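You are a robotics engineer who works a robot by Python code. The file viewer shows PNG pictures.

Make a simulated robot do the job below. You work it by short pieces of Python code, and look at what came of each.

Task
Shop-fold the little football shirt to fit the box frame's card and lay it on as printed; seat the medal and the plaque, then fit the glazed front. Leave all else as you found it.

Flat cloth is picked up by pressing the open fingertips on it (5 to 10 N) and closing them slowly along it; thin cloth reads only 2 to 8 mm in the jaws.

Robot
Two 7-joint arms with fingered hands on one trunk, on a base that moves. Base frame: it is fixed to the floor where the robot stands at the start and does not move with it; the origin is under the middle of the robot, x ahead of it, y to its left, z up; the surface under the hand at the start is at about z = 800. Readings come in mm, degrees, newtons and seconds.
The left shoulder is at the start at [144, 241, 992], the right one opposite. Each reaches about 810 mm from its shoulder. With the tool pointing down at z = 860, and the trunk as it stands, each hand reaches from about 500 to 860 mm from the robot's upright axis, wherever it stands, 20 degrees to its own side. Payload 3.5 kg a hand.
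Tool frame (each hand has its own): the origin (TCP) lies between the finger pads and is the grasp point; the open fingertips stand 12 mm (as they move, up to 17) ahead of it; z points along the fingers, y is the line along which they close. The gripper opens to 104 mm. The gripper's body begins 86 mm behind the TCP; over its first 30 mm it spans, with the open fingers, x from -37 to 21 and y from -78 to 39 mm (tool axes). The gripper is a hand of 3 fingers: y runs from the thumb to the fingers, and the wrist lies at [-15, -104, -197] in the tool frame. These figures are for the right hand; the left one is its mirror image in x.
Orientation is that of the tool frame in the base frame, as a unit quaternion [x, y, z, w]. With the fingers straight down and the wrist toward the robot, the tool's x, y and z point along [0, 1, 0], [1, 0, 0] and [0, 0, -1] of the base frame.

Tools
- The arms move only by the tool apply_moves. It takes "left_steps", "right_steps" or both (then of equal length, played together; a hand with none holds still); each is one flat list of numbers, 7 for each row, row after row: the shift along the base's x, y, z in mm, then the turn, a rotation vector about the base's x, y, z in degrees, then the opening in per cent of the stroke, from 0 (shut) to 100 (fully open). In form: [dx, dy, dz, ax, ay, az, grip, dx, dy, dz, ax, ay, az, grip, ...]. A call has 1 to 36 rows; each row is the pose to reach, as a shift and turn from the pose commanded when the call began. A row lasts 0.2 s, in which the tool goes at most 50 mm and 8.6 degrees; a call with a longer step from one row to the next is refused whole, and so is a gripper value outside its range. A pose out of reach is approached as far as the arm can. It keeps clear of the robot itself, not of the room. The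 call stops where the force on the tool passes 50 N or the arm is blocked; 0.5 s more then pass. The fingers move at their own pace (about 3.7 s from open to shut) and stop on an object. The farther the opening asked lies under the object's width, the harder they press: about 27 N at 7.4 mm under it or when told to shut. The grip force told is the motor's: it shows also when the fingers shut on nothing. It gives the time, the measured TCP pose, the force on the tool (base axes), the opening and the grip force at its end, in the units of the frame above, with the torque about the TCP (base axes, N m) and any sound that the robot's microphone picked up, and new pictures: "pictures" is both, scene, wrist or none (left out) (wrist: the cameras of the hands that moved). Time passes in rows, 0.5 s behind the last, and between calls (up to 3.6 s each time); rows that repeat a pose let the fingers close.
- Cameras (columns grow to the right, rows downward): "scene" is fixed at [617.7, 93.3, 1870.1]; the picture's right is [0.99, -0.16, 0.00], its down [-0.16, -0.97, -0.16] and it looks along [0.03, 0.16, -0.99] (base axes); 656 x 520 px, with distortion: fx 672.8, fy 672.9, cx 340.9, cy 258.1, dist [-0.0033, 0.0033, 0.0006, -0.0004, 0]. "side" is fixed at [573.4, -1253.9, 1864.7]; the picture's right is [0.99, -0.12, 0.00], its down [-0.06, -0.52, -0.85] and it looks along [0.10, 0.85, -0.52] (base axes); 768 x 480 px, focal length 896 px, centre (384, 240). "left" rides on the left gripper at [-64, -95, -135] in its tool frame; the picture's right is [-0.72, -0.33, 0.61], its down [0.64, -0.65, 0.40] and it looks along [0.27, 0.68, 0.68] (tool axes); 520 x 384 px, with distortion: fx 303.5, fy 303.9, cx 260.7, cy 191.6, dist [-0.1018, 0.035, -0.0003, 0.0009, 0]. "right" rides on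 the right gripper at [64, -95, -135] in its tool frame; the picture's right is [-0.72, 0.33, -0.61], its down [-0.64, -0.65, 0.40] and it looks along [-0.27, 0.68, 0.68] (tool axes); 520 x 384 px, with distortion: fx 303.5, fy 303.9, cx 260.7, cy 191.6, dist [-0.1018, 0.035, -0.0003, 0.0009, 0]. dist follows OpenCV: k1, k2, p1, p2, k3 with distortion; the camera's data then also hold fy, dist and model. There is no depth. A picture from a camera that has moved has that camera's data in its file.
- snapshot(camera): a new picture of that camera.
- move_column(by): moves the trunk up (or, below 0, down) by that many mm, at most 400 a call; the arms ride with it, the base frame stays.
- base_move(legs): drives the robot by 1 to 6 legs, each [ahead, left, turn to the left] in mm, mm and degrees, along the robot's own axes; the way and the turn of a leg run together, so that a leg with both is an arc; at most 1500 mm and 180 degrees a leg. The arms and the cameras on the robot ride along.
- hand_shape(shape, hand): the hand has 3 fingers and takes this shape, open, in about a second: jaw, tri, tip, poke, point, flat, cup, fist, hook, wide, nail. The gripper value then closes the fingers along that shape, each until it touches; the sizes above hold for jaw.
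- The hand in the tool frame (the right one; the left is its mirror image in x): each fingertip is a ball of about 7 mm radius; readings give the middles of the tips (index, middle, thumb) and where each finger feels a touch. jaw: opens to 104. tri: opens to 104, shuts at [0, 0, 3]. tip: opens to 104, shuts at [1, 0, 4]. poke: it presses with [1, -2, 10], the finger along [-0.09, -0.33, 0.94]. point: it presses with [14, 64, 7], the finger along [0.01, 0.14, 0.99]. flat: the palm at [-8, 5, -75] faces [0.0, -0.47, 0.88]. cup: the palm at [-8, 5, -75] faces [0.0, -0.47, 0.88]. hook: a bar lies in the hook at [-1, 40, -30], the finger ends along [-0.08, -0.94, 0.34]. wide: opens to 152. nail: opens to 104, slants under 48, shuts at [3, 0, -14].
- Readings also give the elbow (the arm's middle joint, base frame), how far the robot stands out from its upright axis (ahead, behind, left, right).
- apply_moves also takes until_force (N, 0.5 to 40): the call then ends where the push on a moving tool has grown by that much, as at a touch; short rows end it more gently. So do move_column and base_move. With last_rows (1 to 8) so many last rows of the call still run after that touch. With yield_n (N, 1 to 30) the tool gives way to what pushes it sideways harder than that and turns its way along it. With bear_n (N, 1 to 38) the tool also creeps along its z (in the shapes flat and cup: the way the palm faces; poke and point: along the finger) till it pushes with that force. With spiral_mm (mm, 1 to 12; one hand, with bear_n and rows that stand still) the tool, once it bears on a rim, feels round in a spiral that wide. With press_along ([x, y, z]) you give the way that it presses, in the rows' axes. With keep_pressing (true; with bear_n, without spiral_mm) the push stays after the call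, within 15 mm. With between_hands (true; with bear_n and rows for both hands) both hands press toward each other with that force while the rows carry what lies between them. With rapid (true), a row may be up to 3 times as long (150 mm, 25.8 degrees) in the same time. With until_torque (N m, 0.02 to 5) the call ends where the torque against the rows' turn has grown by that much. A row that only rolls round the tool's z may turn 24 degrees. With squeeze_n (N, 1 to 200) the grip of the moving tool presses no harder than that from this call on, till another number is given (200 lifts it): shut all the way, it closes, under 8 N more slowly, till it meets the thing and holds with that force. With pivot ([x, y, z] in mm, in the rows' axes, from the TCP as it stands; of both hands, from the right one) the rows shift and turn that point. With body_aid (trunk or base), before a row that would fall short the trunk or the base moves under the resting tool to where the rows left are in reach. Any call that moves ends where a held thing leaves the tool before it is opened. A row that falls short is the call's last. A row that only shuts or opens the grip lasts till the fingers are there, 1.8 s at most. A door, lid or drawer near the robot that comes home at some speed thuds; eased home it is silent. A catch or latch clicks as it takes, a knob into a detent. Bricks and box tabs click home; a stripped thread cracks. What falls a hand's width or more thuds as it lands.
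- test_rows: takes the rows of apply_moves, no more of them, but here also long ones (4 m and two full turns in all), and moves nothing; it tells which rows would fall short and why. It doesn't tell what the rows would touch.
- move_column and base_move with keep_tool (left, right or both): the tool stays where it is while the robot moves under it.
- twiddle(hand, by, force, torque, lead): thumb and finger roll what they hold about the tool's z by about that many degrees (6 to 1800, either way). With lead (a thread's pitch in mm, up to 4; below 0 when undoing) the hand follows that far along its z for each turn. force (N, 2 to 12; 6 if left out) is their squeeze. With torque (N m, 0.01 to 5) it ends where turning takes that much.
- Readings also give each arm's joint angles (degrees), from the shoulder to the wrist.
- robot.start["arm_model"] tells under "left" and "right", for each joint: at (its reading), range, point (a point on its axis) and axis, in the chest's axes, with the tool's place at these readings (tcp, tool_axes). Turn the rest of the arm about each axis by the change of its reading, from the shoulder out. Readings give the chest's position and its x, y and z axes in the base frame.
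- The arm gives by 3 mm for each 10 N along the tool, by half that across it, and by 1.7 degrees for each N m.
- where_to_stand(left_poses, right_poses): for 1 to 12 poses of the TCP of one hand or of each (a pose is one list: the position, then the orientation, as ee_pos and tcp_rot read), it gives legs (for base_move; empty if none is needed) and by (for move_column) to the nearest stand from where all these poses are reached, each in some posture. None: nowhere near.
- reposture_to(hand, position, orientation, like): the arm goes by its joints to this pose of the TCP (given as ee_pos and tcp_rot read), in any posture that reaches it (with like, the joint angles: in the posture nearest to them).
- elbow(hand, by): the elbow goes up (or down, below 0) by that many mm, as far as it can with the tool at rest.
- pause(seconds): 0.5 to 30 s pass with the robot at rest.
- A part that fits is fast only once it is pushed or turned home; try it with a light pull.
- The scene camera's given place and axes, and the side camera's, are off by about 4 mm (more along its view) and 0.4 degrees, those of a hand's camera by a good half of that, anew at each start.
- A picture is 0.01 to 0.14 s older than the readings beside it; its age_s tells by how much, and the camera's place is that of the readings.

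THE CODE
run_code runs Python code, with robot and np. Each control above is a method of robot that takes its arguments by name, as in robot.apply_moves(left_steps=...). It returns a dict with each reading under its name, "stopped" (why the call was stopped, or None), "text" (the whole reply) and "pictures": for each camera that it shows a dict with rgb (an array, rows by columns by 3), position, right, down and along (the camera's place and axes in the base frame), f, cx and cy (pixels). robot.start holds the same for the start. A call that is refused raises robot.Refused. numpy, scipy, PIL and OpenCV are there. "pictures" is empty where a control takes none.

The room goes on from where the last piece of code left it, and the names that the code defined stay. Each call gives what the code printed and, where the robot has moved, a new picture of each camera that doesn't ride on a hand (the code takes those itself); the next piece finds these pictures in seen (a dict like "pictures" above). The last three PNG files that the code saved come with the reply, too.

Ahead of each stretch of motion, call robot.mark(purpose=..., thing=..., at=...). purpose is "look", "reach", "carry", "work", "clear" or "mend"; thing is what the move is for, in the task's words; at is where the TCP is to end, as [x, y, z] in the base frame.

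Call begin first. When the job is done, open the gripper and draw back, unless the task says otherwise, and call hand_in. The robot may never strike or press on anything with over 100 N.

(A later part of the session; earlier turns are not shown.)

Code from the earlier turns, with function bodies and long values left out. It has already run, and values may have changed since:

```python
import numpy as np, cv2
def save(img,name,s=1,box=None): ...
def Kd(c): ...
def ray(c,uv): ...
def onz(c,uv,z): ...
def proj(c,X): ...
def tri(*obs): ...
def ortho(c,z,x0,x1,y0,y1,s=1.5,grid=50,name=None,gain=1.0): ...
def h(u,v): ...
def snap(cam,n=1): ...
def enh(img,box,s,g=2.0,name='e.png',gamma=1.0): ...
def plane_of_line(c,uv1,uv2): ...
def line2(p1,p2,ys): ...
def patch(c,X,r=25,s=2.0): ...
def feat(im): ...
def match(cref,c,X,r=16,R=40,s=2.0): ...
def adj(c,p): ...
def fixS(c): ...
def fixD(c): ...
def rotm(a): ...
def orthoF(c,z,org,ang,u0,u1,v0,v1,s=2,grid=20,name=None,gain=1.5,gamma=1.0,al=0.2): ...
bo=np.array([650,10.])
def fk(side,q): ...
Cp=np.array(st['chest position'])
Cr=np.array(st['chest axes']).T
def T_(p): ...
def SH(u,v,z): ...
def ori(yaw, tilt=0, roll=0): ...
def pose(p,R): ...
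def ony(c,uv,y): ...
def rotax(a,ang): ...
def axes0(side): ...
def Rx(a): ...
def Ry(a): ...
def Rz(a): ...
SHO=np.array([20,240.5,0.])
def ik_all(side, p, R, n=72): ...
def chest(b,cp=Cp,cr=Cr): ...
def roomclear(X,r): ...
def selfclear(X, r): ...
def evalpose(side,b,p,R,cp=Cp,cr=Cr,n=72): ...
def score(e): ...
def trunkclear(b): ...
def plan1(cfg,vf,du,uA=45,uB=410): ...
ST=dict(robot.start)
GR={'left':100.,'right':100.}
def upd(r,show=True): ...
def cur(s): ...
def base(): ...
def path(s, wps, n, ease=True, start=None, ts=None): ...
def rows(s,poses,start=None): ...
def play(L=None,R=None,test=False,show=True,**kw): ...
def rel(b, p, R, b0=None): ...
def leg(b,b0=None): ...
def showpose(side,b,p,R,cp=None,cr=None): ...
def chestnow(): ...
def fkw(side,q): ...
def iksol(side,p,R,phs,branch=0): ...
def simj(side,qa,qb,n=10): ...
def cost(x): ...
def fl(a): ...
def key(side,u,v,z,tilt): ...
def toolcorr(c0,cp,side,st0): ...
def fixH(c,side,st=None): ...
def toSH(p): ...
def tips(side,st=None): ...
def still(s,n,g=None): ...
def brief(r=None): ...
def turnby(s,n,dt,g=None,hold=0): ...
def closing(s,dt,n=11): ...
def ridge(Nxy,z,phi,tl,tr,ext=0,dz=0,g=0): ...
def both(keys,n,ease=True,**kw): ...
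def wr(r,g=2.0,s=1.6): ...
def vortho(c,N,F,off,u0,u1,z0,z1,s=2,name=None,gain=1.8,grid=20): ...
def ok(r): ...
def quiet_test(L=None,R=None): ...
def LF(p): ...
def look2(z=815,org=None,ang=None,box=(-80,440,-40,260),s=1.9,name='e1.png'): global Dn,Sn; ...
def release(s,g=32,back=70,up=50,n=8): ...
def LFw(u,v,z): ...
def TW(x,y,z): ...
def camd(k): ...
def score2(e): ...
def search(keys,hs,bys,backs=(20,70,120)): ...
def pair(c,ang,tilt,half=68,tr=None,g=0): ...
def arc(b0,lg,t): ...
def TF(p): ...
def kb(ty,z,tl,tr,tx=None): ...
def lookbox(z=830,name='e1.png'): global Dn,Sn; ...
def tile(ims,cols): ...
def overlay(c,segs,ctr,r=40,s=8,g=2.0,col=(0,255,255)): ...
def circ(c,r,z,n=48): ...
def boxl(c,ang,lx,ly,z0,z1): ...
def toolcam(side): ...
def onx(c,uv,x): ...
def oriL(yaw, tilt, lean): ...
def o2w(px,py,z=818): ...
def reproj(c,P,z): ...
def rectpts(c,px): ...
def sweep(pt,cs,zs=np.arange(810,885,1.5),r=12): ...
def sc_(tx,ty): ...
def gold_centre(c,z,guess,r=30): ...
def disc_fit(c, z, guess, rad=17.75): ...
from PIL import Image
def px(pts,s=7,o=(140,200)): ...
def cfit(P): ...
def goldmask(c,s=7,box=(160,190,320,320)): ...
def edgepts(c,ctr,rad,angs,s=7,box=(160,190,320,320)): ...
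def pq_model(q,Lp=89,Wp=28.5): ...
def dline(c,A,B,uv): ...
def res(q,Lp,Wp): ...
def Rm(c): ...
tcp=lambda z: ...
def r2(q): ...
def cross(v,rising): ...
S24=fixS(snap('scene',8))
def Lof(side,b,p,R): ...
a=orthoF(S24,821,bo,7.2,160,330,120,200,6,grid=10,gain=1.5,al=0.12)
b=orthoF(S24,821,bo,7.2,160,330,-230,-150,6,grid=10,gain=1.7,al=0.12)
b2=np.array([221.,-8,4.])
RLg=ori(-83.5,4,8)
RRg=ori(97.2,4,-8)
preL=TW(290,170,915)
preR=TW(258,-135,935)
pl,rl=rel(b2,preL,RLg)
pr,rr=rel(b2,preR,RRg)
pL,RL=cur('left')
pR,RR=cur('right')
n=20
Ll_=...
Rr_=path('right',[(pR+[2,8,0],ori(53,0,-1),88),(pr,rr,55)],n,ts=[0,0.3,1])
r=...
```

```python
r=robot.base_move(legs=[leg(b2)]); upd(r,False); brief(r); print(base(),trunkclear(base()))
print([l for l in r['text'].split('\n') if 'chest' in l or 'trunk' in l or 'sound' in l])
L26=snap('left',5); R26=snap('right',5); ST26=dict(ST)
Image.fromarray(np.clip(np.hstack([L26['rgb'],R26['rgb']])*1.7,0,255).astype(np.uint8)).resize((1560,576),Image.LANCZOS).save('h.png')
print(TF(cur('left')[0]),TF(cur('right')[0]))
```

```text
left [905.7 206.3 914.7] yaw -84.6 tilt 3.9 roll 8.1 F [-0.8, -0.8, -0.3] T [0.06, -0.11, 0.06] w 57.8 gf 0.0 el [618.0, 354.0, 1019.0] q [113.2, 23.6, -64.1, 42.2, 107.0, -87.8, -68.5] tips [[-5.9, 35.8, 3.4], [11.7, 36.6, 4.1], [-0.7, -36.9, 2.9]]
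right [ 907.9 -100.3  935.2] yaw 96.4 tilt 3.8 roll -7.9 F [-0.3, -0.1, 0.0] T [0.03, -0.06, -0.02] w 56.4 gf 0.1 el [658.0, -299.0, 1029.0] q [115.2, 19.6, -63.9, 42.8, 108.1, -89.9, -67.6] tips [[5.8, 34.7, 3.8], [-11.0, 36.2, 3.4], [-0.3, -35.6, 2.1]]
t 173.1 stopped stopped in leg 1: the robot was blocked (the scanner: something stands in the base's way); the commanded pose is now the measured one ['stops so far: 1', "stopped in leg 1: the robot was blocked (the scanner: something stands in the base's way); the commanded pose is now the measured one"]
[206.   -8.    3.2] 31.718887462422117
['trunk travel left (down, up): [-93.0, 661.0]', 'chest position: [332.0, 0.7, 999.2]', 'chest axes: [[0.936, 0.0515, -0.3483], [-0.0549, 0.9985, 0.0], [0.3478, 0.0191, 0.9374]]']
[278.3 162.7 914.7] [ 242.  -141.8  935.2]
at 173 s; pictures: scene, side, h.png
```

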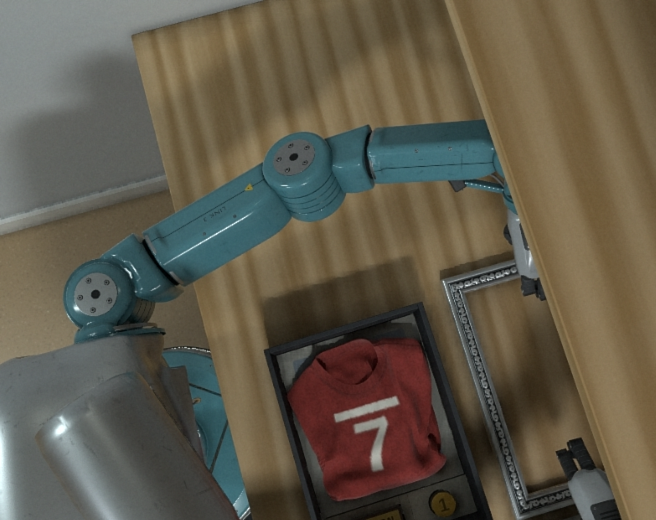

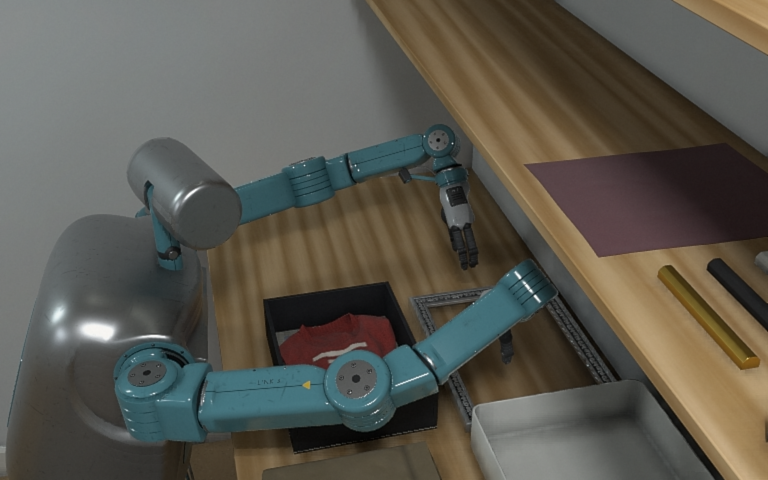

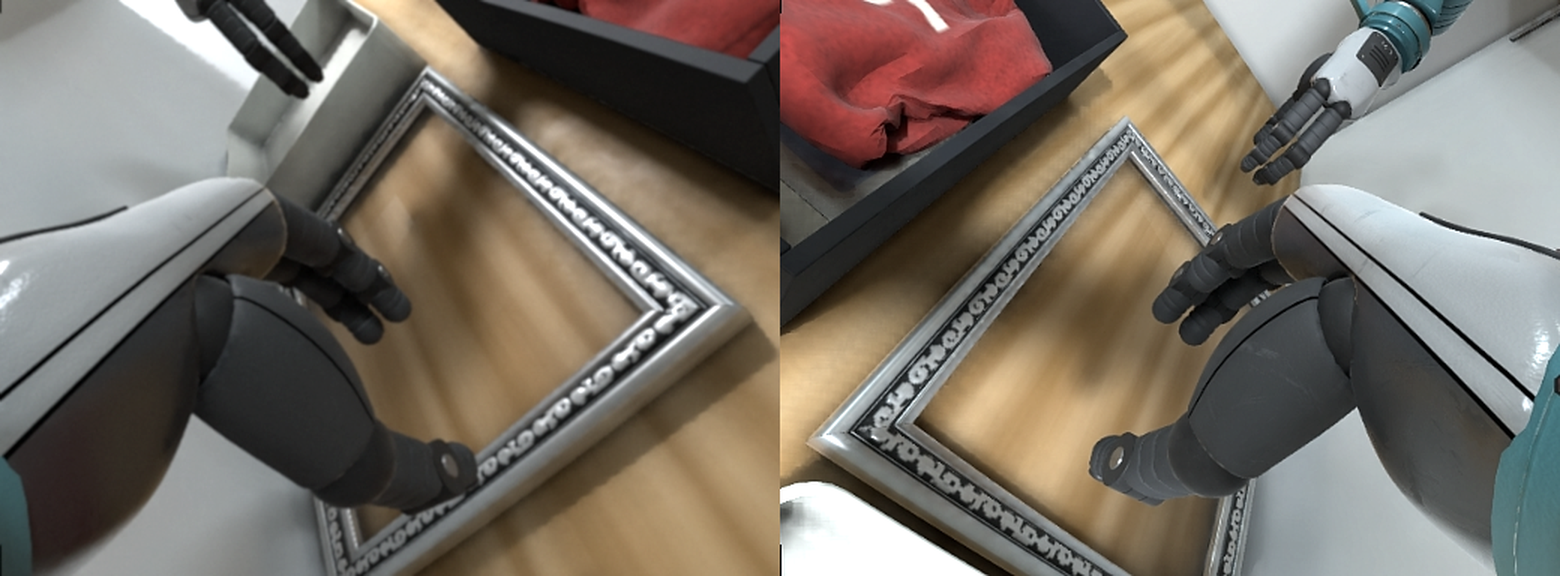

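```python
enh(L26['rgb'],(380,150,520,290),7,1.6,'e1.png'); enh(R26['rgb'],(0,230,140,370),7,1.8,'e2.png')
i1=np.clip(L26['rgb']*1.9,0,255).astype(np.uint8); i2=np.clip(R26['rgb']*1.9,0,255).astype(np.uint8)
Image.fromarray(np.hstack([np.array(Image.fromarray(i1).crop((250,30,330,110)).resize((720,720),Image.BICUBIC)),np.array(Image.fromarray(i2).crop((200,65,280,145)).resize((720,720),Image.BICUBIC))])).save('e3.png')
def tt(side,p,R):
    r=robot.test_rows(**{side+'_steps':rows(side,[(p,R,55)])}); return r['text'].split('fingertips')[0].replace('\n',' ')[:330]
for ln in [8,10,12,14]:
    R_=ori(-83.5,4,ln); print(ln,round(Lof('left',base(),TW(319,164,821),R_)),tt('left',TW(319,164,821),R_))
for ln in [8,10,12,14]:
    R_=ori(97.2,4,-ln); print(ln,round(Lof('right',base(),TW(280,-112,912),R_)),tt('right',TW(280,-112,912),R_))
```

```text
8 591 left hand would fall short: row 1 (row 1: the arm is stretched; short by 16.0 mm and 0.0 degrees; the last pose is in reach with the trunk moved by -50.0 mm; with body_aid the robot looks for a place from which the rows are in reach) left 
10 584 every row is in reach left 
12 577 every row is in reach left 
14 570 every row is in reach left 
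8 594 right hand would fall short: row 1 (row 1: the arm is stretched; short by 15.0 mm and 0.0 degrees; the last pose is in reach with the trunk moved by -50.0 mm; with body_aid the robot looks for a place from which the rows are in reach) right 
10 587 right hand would fall short: row 1 (row 1: the arm is stretched; short by 5.0 mm and 0.0 degrees; the last pose is in reach with the trunk moved by -50.0 mm; with body_aid the robot looks for a place from which the rows are in reach) right 
12 580 every row is in reach right 
14 573 every row is in reach right
at 173 s; pictures: scene, side, e1.png, e2.png, e3.png
```

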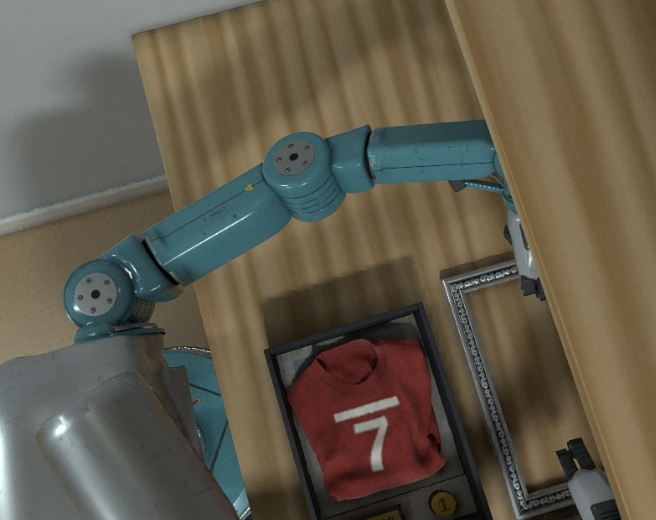

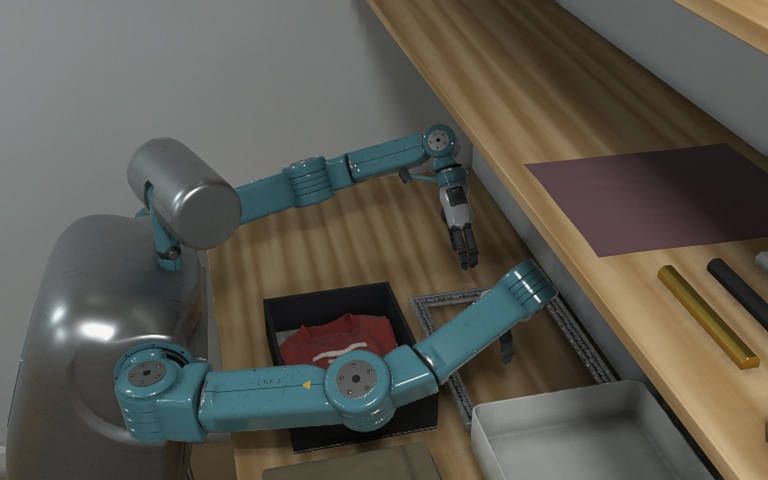

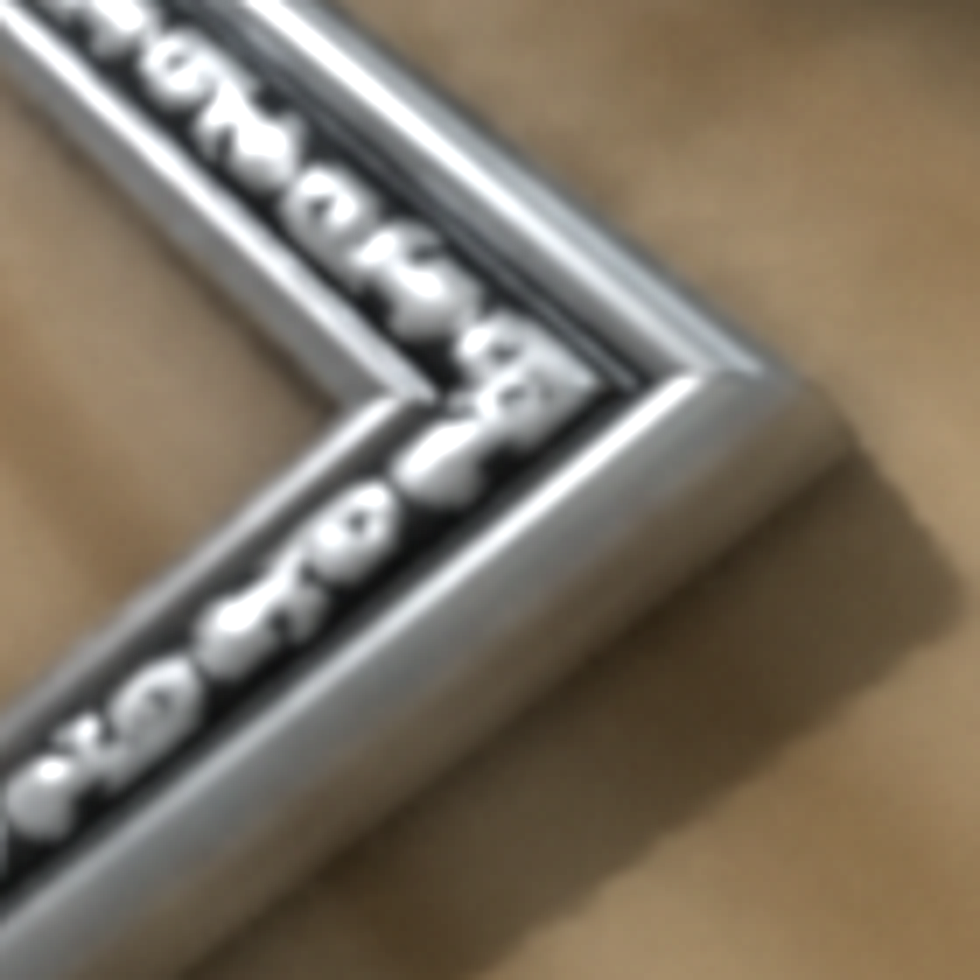

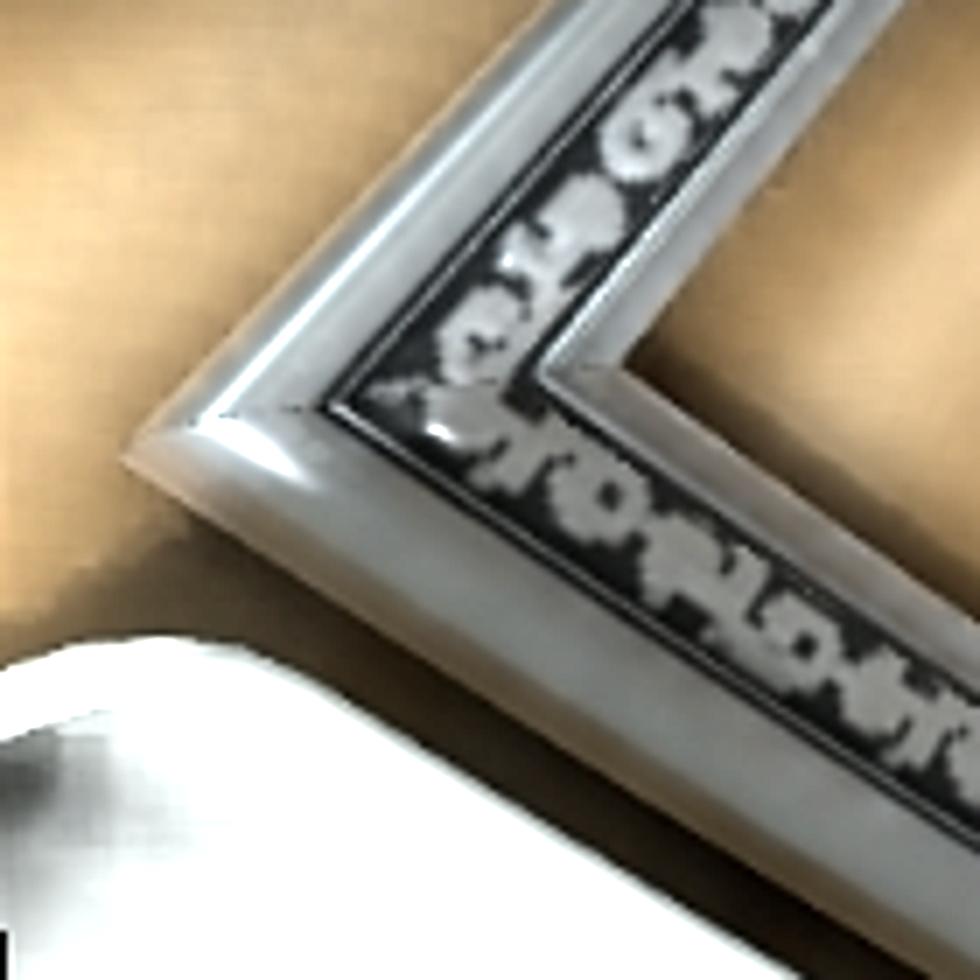

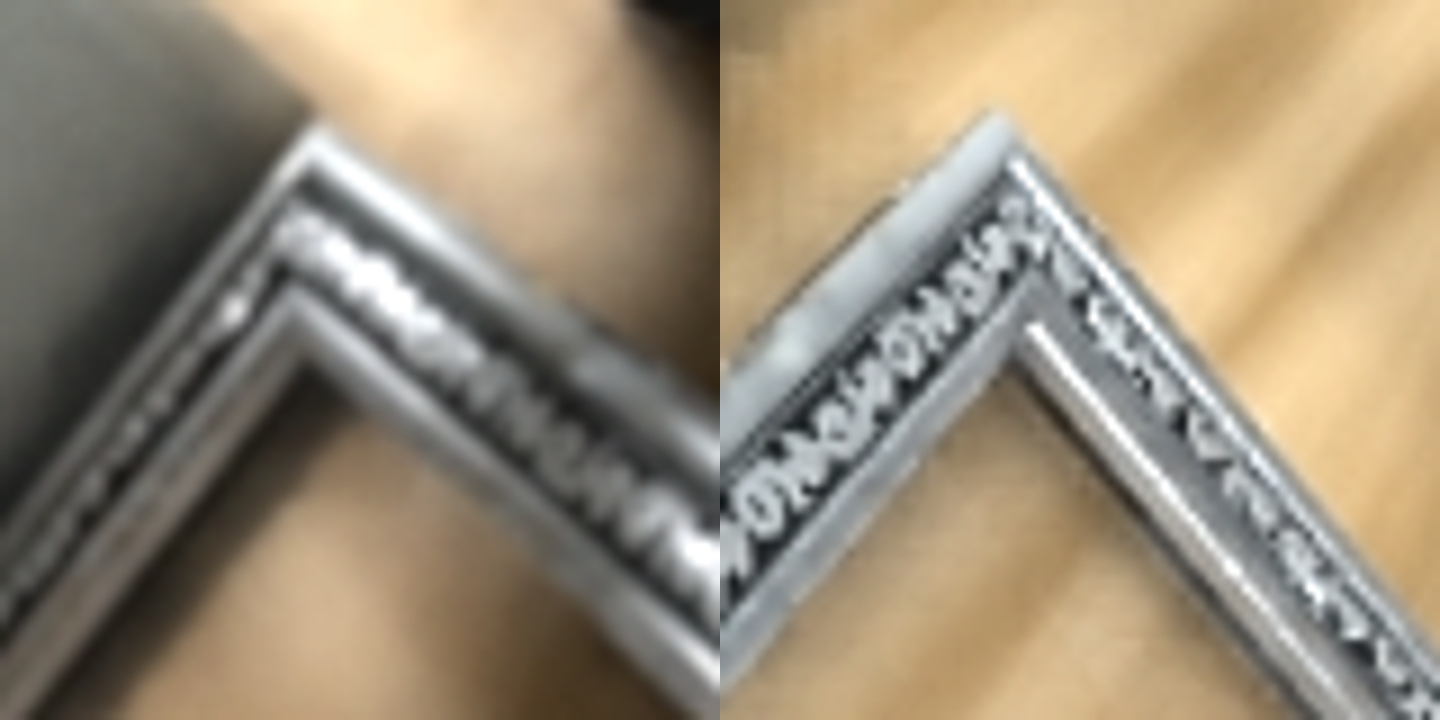

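```python
def T3(a,b):
    r=tri((L26,a),(R26,b)); return r
P=lambda u,s,o: px([u],s,o)[0]
for nm,a,b in [('top band inner',P((440,397),7,(380,150)),P((320,262),9,(200,65))),('top lip inner',P((338,413),7,(380,150)),P((295,350),9,(200,65))),('top band outer',P((645,392),7,(380,150)),P((285,178),9,(200,65))),
               ('bot band inner',P((290,285),9,(250,30)),P((532,372),7,(0,230))),('bot lip inner',P((305,345),9,(250,30)),P((628,365),7,(0,230))),('bot band outer',P((305,170),9,(250,30)),P((318,408),7,(0,230)))]:
    r=T3(a,b); X=r[0] if isinstance(r,tuple) else r; print(nm,TF(X).round(1),r[1] if isinstance(r,tuple) else '')
print('outer bottom corners',TF(onz(L26,P((858,445),7,(380,150)),800).ravel()),TF(onz(R26,P((120,458),7,(0,230)),800).ravel()))
a=orthoF(L26,812,bo,7.2,150,480,100,210,3.4,grid=10,gain=1.6,al=0.1)
b=orthoF(R26,812,bo,7.2,150,480,-230,-120,3.4,grid=10,gain=1.8,al=0.1)
Image.fromarray(np.vstack([a,b])).save('o1.png')
```

```text
top band inner [199.7 159.7 815.6] [2.5, 2.5]
top lip inner [207.5 149.3 807.3] [2.1, 2.1]
top band outer [186.8 172.3 813.6] [2.5, 2.5]
bot band inner [ 193.6 -172.4  817.7] [2.4, 2.4]
bot lip inner [ 200.6 -164.9  812.7] [3.5, 3.5]
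bot band outer [ 178.7 -186.6  821.5] [3.5, 3.5]
outer bottom corners [174.9 183.8 800. ] [ 173.5 -194.5  800. ]
at 173 s; pictures: o1.png
```

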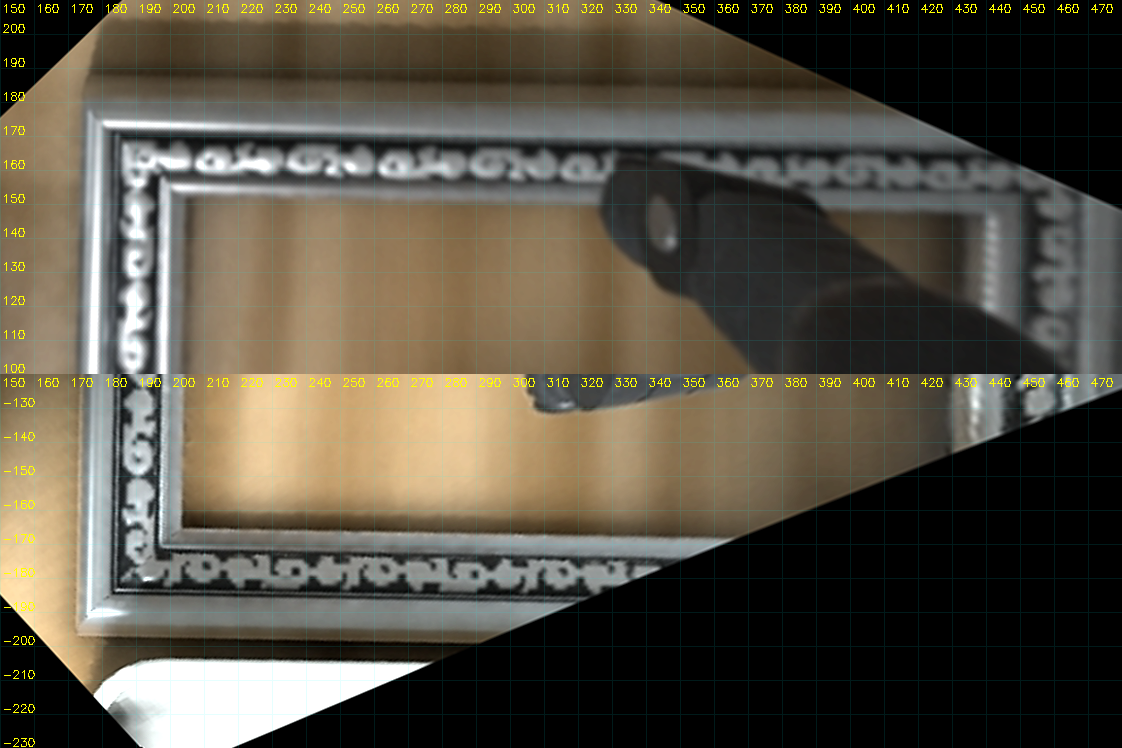

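```python
RLg=ori(-83.5,3,10.5)
gL=lambda z: TW(316.5,165.5,z)
print(Lof('left',base(),gL(821),RLg),Lof('left',base(),gL(845),RLg))
Ll_=path('left',[(TW(305,165,875),RLg,55),(gL(842),RLg,55)],8)
if quiet_test(Ll_+[(gL(810),RLg,55)],None):
    r=play(Ll_,None,show=False); brief(r); print(TF(cur('left')[0]))
    L27=snap('left',4); ST27=dict(ST); R27=snap('right',4)
    Image.fromarray(np.clip(np.hstack([L27['rgb'],R27['rgb']])*1.7,0,255).astype(np.uint8)).resize((1560,576),Image.LANCZOS).save('h.png')
    orthoF(L27,815,bo,7.2,150,480,100,210,3.4,grid=10,gain=1.6,al=0.1,name='o1.png')
```

```text
579.3832802173246 580.6861788868622
left [943.6 213.4 841.6] yaw -83.6 tilt 3.0 roll 10.6 F [-1.0, -0.5, 0.0] T [0.04, -0.13, 0.07] w 57.8 gf 0.0 el [632.0, 314.0, 999.0] q [109.3, 15.5, -63.5, 24.0, 103.3, -82.8, -83.1] tips [[-5.9, 35.8, 3.4], [11.7, 36.6, 4.1], [-0.7, -36.9, 2.9]]
right [ 907.9 -100.4  935.2] yaw 96.4 tilt 3.8 roll -7.9 F [-0.4, -0.2, 0.3] T [0.03, -0.08, -0.02] w 56.4 gf 0.0 el [658.0, -299.0, 1029.0] q [115.2, 19.6, -63.9, 42.8, 108.1, -89.9, -67.6] tips [[5.8, 34.7, 3.8], [-11.0, 36.2, 3.4], [-0.3, -35.6, 2.1]]
t 175.0 stopped None ['stops so far: 1']
[316.8 165.  841.6]
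at 175 s; pictures: scene, side, h.png, o1.png
```

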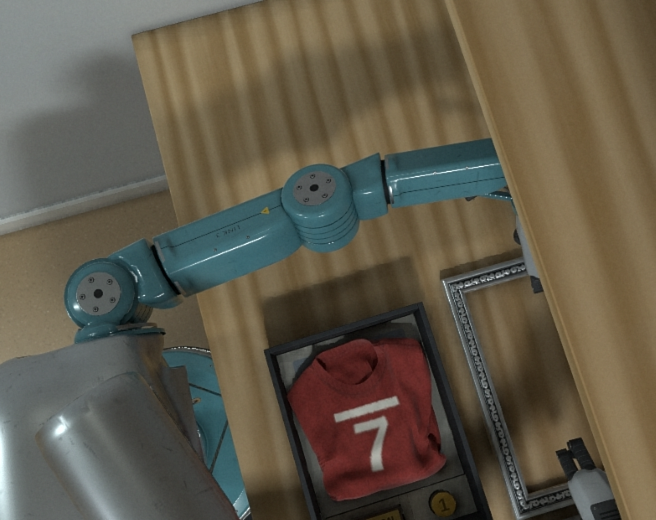

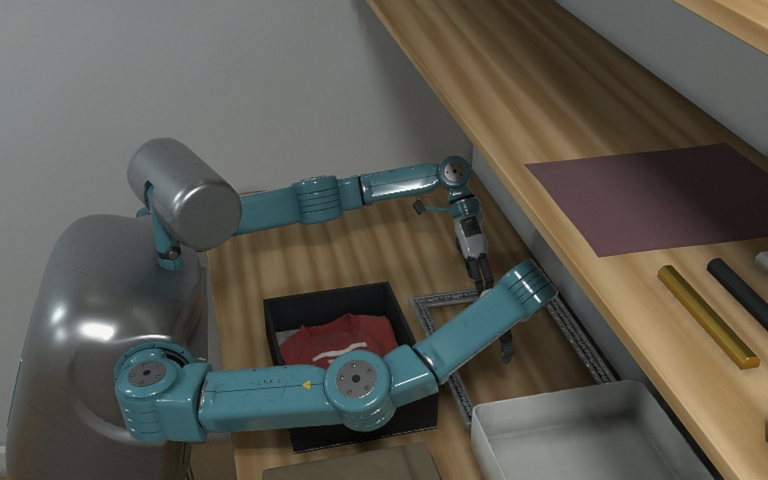

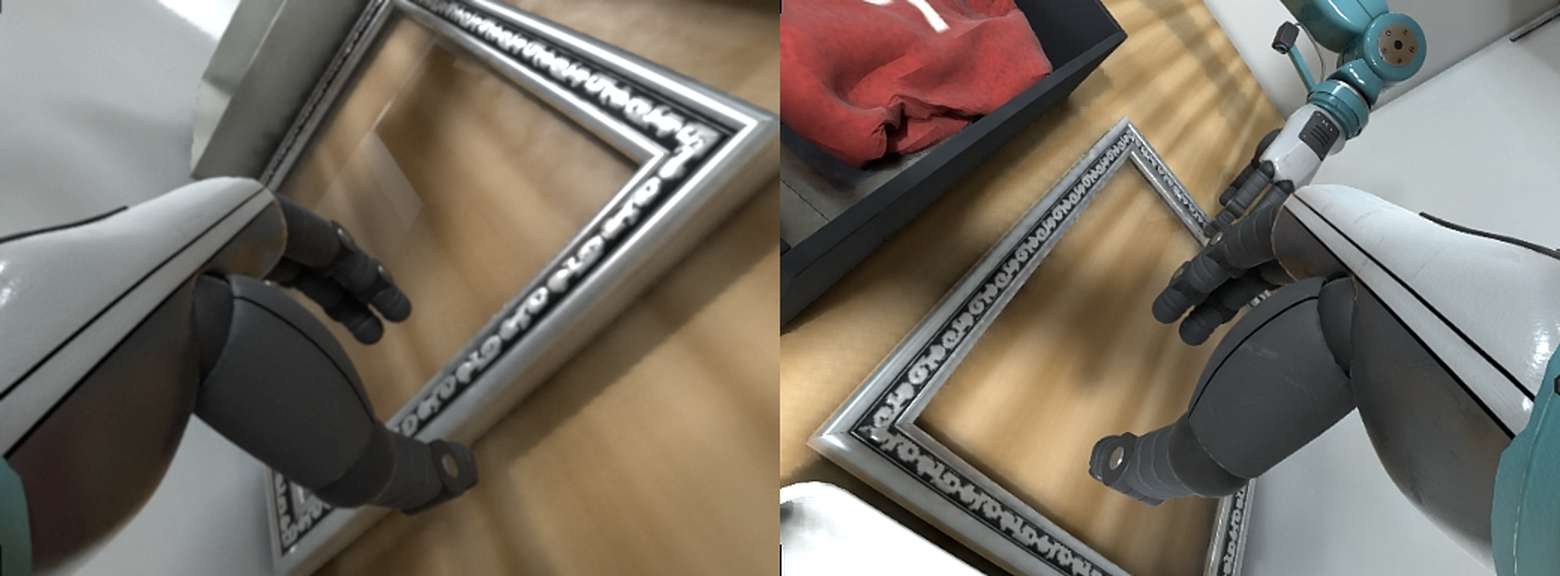

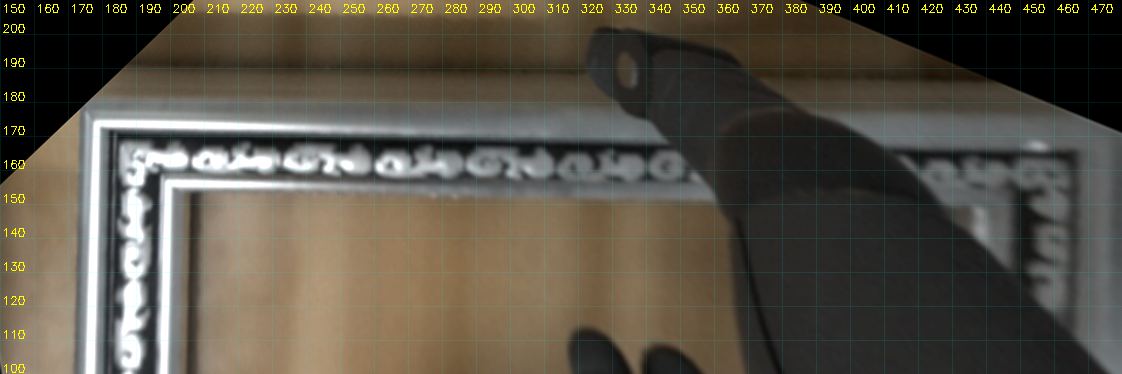

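```python
Ll_=path('left',[(gL(828),RLg,55),(gL(809),RLg,55)],13,ease=False,ts=[0,0.24,1])
r=play(Ll_,None,show=False,until_force=3.5); brief(r); print(TF(cur('left')[0])); print(tips('left').round(1))
L28=snap('left',4); enh(L28['rgb'],(160,120,400,384),4,1.8,'e1.png')
```

```text
left [942.9 213.5 819.3] yaw -83.5 tilt 3.3 roll 10.7 F [-0.2, -0.5, 0.9] T [-0.02, -0.06, 0.03] w 57.4 gf 0.0 el [629.0, 322.0, 983.0] q [106.1, 17.1, -62.8, 27.6, 102.7, -80.6, -82.7] tips [[-5.9, 35.8, 3.4], [11.7, 36.6, 4.1], [-0.7, -36.9, 2.9]]
right [ 907.9 -100.4  935.2] yaw 96.2 tilt 3.9 roll -7.9 F [-0.3, -0.7, 0.5] T [0.08, -0.06, -0.02] w 56.4 gf 0.2 el [658.0, -299.0, 1029.0] q [115.2, 19.6, -63.9, 42.8, 108.1, -89.9, -67.6] tips [[5.8, 34.7, 3.8], [-11.0, 36.2, 3.4], [-0.3, -35.6, 2.1]]
t 177.4 stopped stopped in row 9 (left hand): the force on the tool changed by as much as was asked; the commanded pose now lies on the row's line, as far along as the tool got ['left_touch: [[-9.9, 37.7, 11.7], -, -]', 'stops so far: 1', "stopped in row 9 (left hand): the force on the tool changed by as much as was asked; the commanded pose now lies on the row's line, as far along as the tool got"]
[316.1 165.2 819.3]
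[[941.8 177.2 816.9]
 [959.2 178.5 819.5]
 [938.6 249.9 814.2]]
at 177 s; pictures: scene, side, e1.png
```

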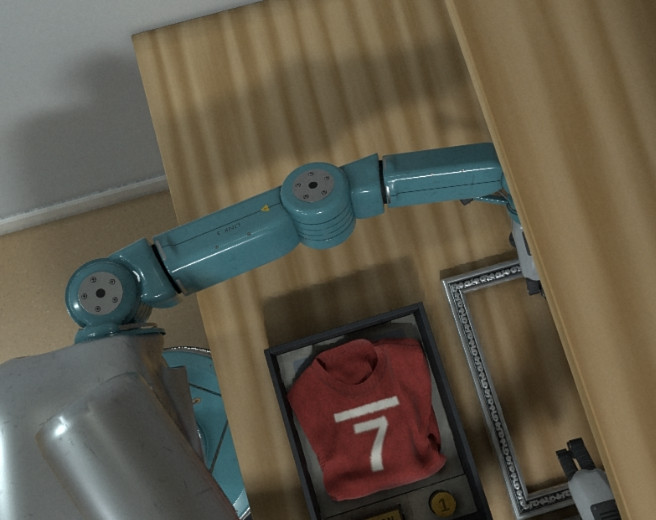

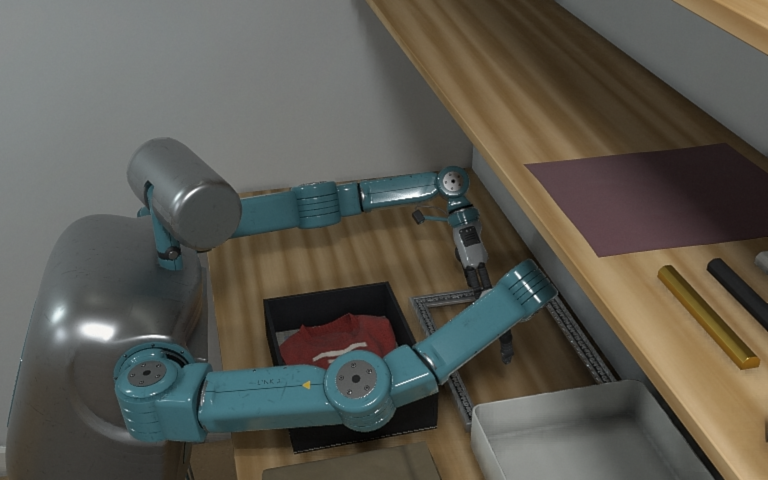

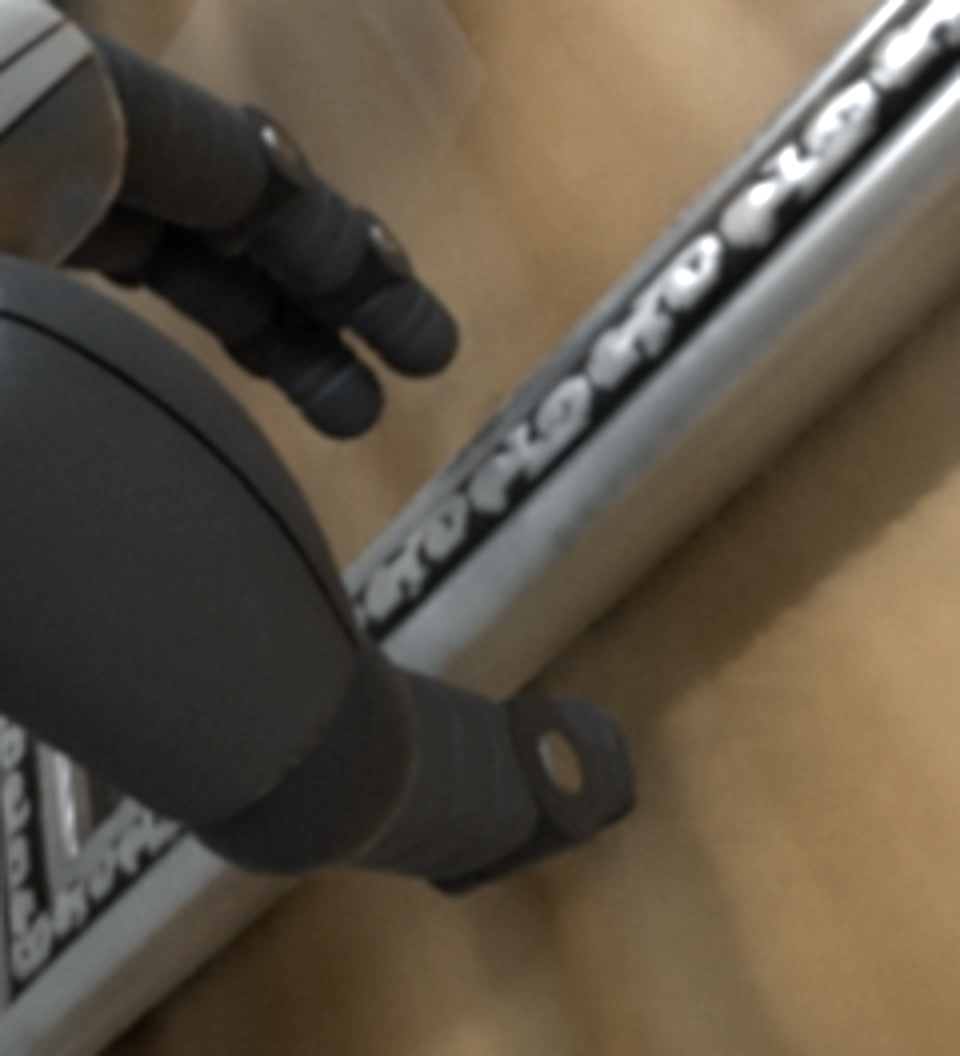

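```python
r=robot.apply_moves(left_steps=[0,0,0,0,0,0,14.]*3); GR['left']=14; upd(r,False); brief(r); print(TF(cur('left')[0])); print(tips('left').round(1))
pL,RL=cur('left')
for l in r['text'].split('\n'):
    if l.startswith('left_touch'):
        import re
        for m in re.findall(r'\[(-?[\d.]+), (-?[\d.]+), (-?[\d.]+)\]',l): print(TF(pL+RL.apply([float(x) for x in m])).round(1))
L29=snap('left',4); ST29=dict(ST); enh(L29['rgb'],(160,120,400,384),4,1.8,'e1.png')
```

```text
left [942.7 213.3 820.9] yaw -83.5 tilt 3.4 roll 10.4 F [-0.6, -1.6, 3.8] T [-0.06, -0.13, 0.04] w 24.8 gf 8.4 el [631.0, 317.0, 986.0] q [106.7, 16.1, -62.7, 25.4, 102.8, -81.3, -83.6] tips [[-6.3, 19.2, 3.8], [11.2, 17.3, 3.9], [-0.1, -22.0, 3.2]]
right [ 907.7 -100.4  935.3] yaw 96.3 tilt 3.9 roll -8.0 F [-0.2, -0.5, 0.1] T [0.08, -0.04, -0.01] w 56.4 gf 0.0 el [658.0, -299.0, 1029.0] q [115.2, 19.6, -63.9, 42.8, 108.1, -89.9, -67.6] tips [[5.8, 34.7, 3.8], [-11.0, 36.2, 3.4], [-0.3, -35.6, 2.1]]
t 179.1 stopped None ['left_mean force: [-0.56, -1.75, 2.35]', 'left_touch: [[-6.8, 14.5, 7.0], [9.9, 14.7, 8.9], [0.3, -15.8, 3.3]]', 'right_mean force: [-0.26, -0.46, 0.25]', 'stops so far: 1']
[315.9 165.  820.9]
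[[939.4 193.3 817.2]
 [956.3 197.4 820.1]
 [940.7 235.  816.5]]
[310.3 150.1 813.7]
[327.  149.8 814.8]
[317.  180.6 816.8]
at 179 s; pictures: scene, side, e1.png
```

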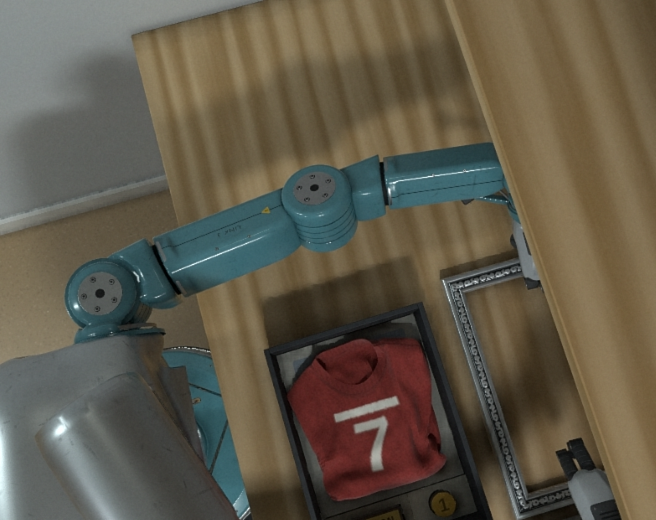

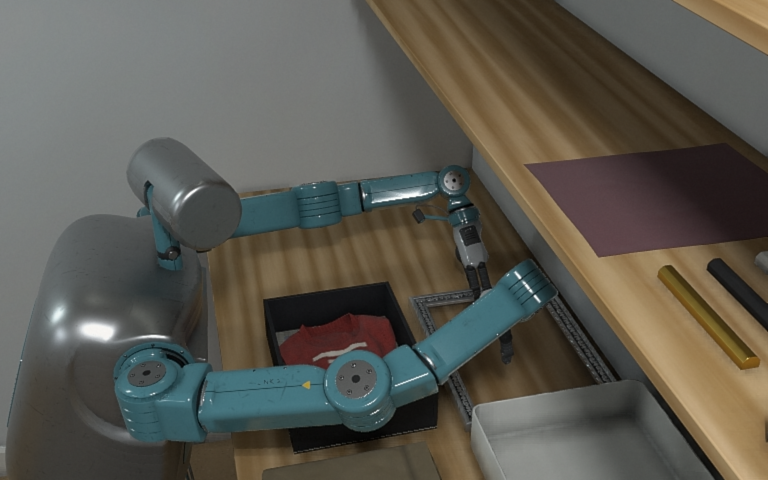

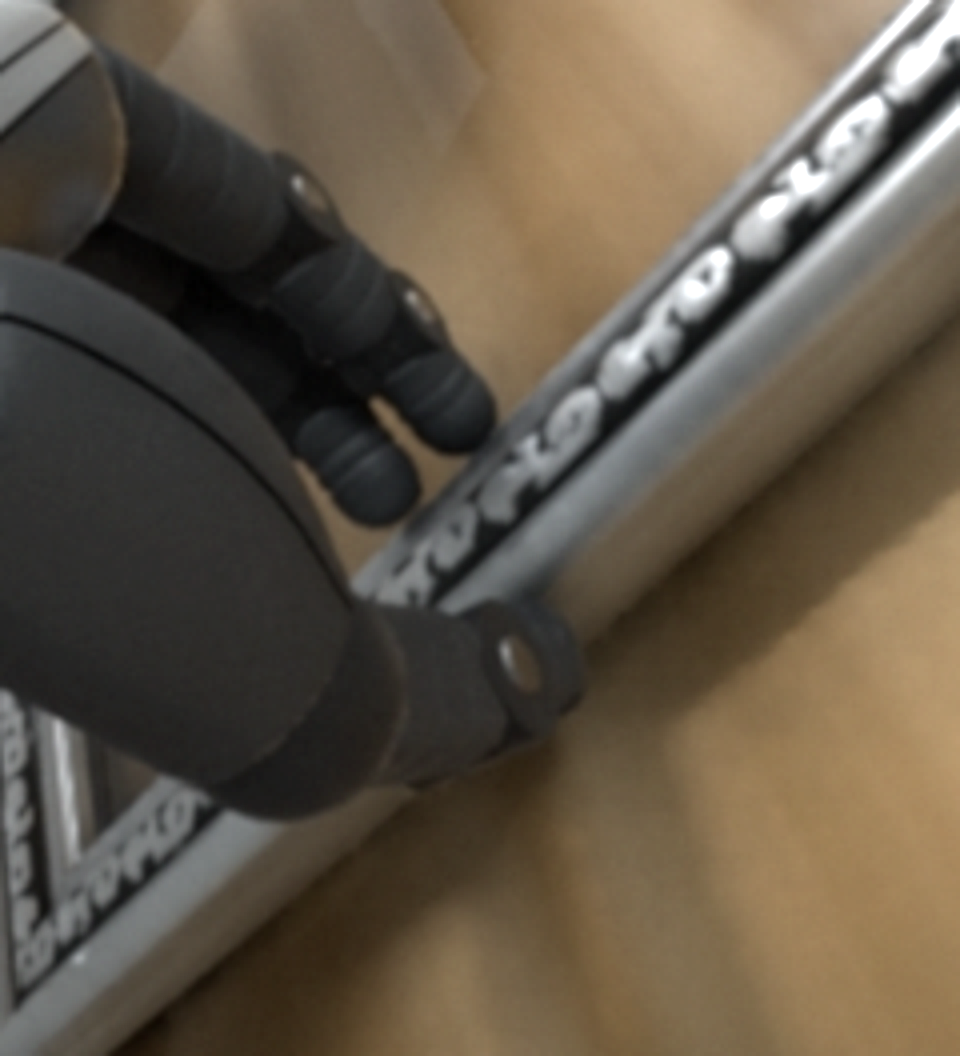

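```python
def contacts(side,r):
    p,R=cur(side)
    for l in r['text'].split('\n'):
        if l.startswith(side+'_touch'):
            print(side,'contacts',[TF(p+R.apply([float(x) for x in m])).round(1).tolist() for m in re.findall(r'\[(-?[\d.]+), (-?[\d.]+), (-?[\d.]+)\]',l)])
    print(side,'TCP',TF(p).round(1),'tips',[TF(t).round(1).tolist() for t in tips(side)])
r=robot.pause(seconds=0.5); upd(r,False); brief(r); contacts('left',r)
```

```text
left [942.7 214.1 821. ] yaw -83.5 tilt 3.4 roll 10.4 F [-0.9, -0.7, 3.6] T [-0.06, -0.14, 0.02] w 25.4 gf 13.3 el [631.0, 318.0, 986.0] q [106.7, 16.2, -62.7, 25.4, 102.8, -81.3, -83.6] tips [[-6.3, 19.2, 3.8], [11.4, 16.8, 4.5], [-0.1, -22.0, 3.2]]
right [ 907.7 -100.3  935.4] yaw 96.3 tilt 3.9 roll -8.0 F [-0.6, -0.6, 0.2] T [0.08, -0.09, -0.03] w 56.4 gf 0.0 el [658.0, -299.0, 1029.0] q [115.2, 19.6, -63.9, 42.8, 108.1, -89.9, -67.6] tips [[5.8, 34.7, 3.8], [-11.0, 36.2, 3.4], [-0.3, -35.6, 2.1]]
t 179.6 stopped None ['left_mean force: [-0.6, -1.03, 3.65]', 'left_touch: [[-5.2, 14.9, 6.6], [9.9, 15.0, 8.7], [1.0, -16.0, 2.9]]', 'right_mean force: [-0.3, -0.44, 0.21]', 'stops so far: 1']
left contacts [[311.9, 150.5, 814.5], [327.1, 150.3, 815.1], [317.7, 181.6, 817.4]]
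left TCP [316.  165.8 821. ] tips [[310.2, 146.4, 817.3], [327.8, 148.7, 819.6], [316.7, 187.6, 816.6]]
at 180 s; pictures: scene, side
```

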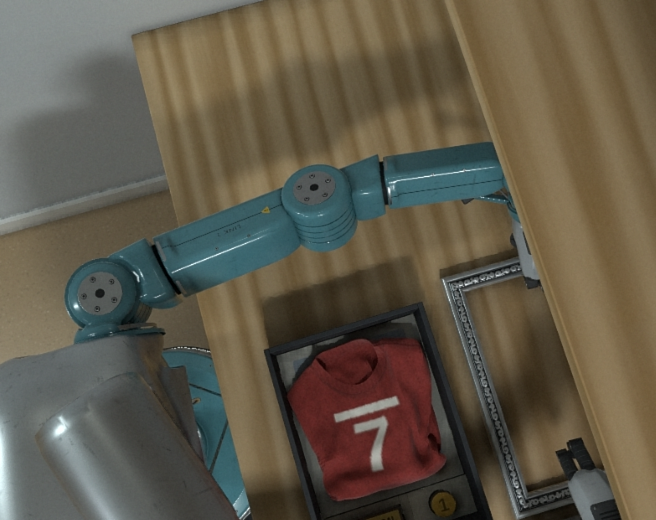

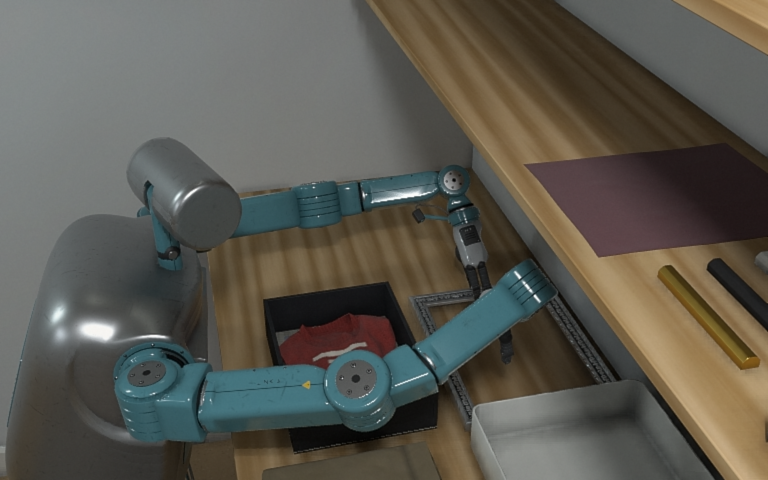

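```python
robot.mark(purpose="work",thing="glazed front",at=fl(TW(279,256,821)))
pL,RL=cur('left')
dv=TW(-37,90,0)-TW(0,0,0)
Ll_=path('left',[(pL+dv,RL,14)],15)
if quiet_test(Ll_,None):
    r=play(Ll_,None,show=False); brief(r); contacts('left',r)
    S30=fixS(snap('scene',6)); R30=snap('right',5); L30=snap('left',5); ST30=dict(ST)
    a=orthoF(S30,819,bo,7.2,100,460,-230,290,1.8,grid=20,gain=1.7,al=0.12)
    b=orthoF(R30,815,bo,7.2,100,460,-230,290,1.8,grid=20,gain=1.7,al=0.12)
    Image.fromarray(np.hstack([a,b])).save('o1.png')
```

```text
left [895.2 297.5 823.1] yaw -83.3 tilt 3.8 roll 10.5 F [-0.1, -2.2, 6.1] T [-0.29, -0.09, 0.09] w 19.1 gf 16.6 el [586.0, 412.0, 960.1] q [99.9, 35.7, -58.4, 49.4, 104.2, -84.1, -78.5] tips [[-6.0, 14.9, 3.9], [10.8, 17.1, 4.9], [-1.5, -19.7, 3.2]]
right [ 907.5 -100.6  935.6] yaw 96.3 tilt 3.9 roll -8.0 F [0.1, -0.7, -0.2] T [0.12, 0.0, 0.02] w 56.4 gf 0.1 el [658.0, -299.0, 1029.0] q [115.2, 19.6, -63.9, 42.8, 108.1, -89.9, -67.6] tips [[5.8, 34.7, 3.8], [-11.0, 36.2, 3.4], [-0.3, -35.6, 2.1]]
t 183.1 stopped None ['left_touch: [[-7.3, 14.8, 10.7], [11.1, 14.6, 12.4], [-1.4, -15.3, 3.5]]', 'stops so far: 1']
left contacts [[273.9, 239.0, 812.3], [292.3, 239.1, 813.9], [278.7, 269.5, 818.4]]
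left TCP [279.3 254.5 823.1] tips [[274.0, 239.4, 819.2], [290.7, 237.1, 821.4], [278.6, 273.9, 818.4]]
at 183 s; pictures: scene, side, o1.png
```

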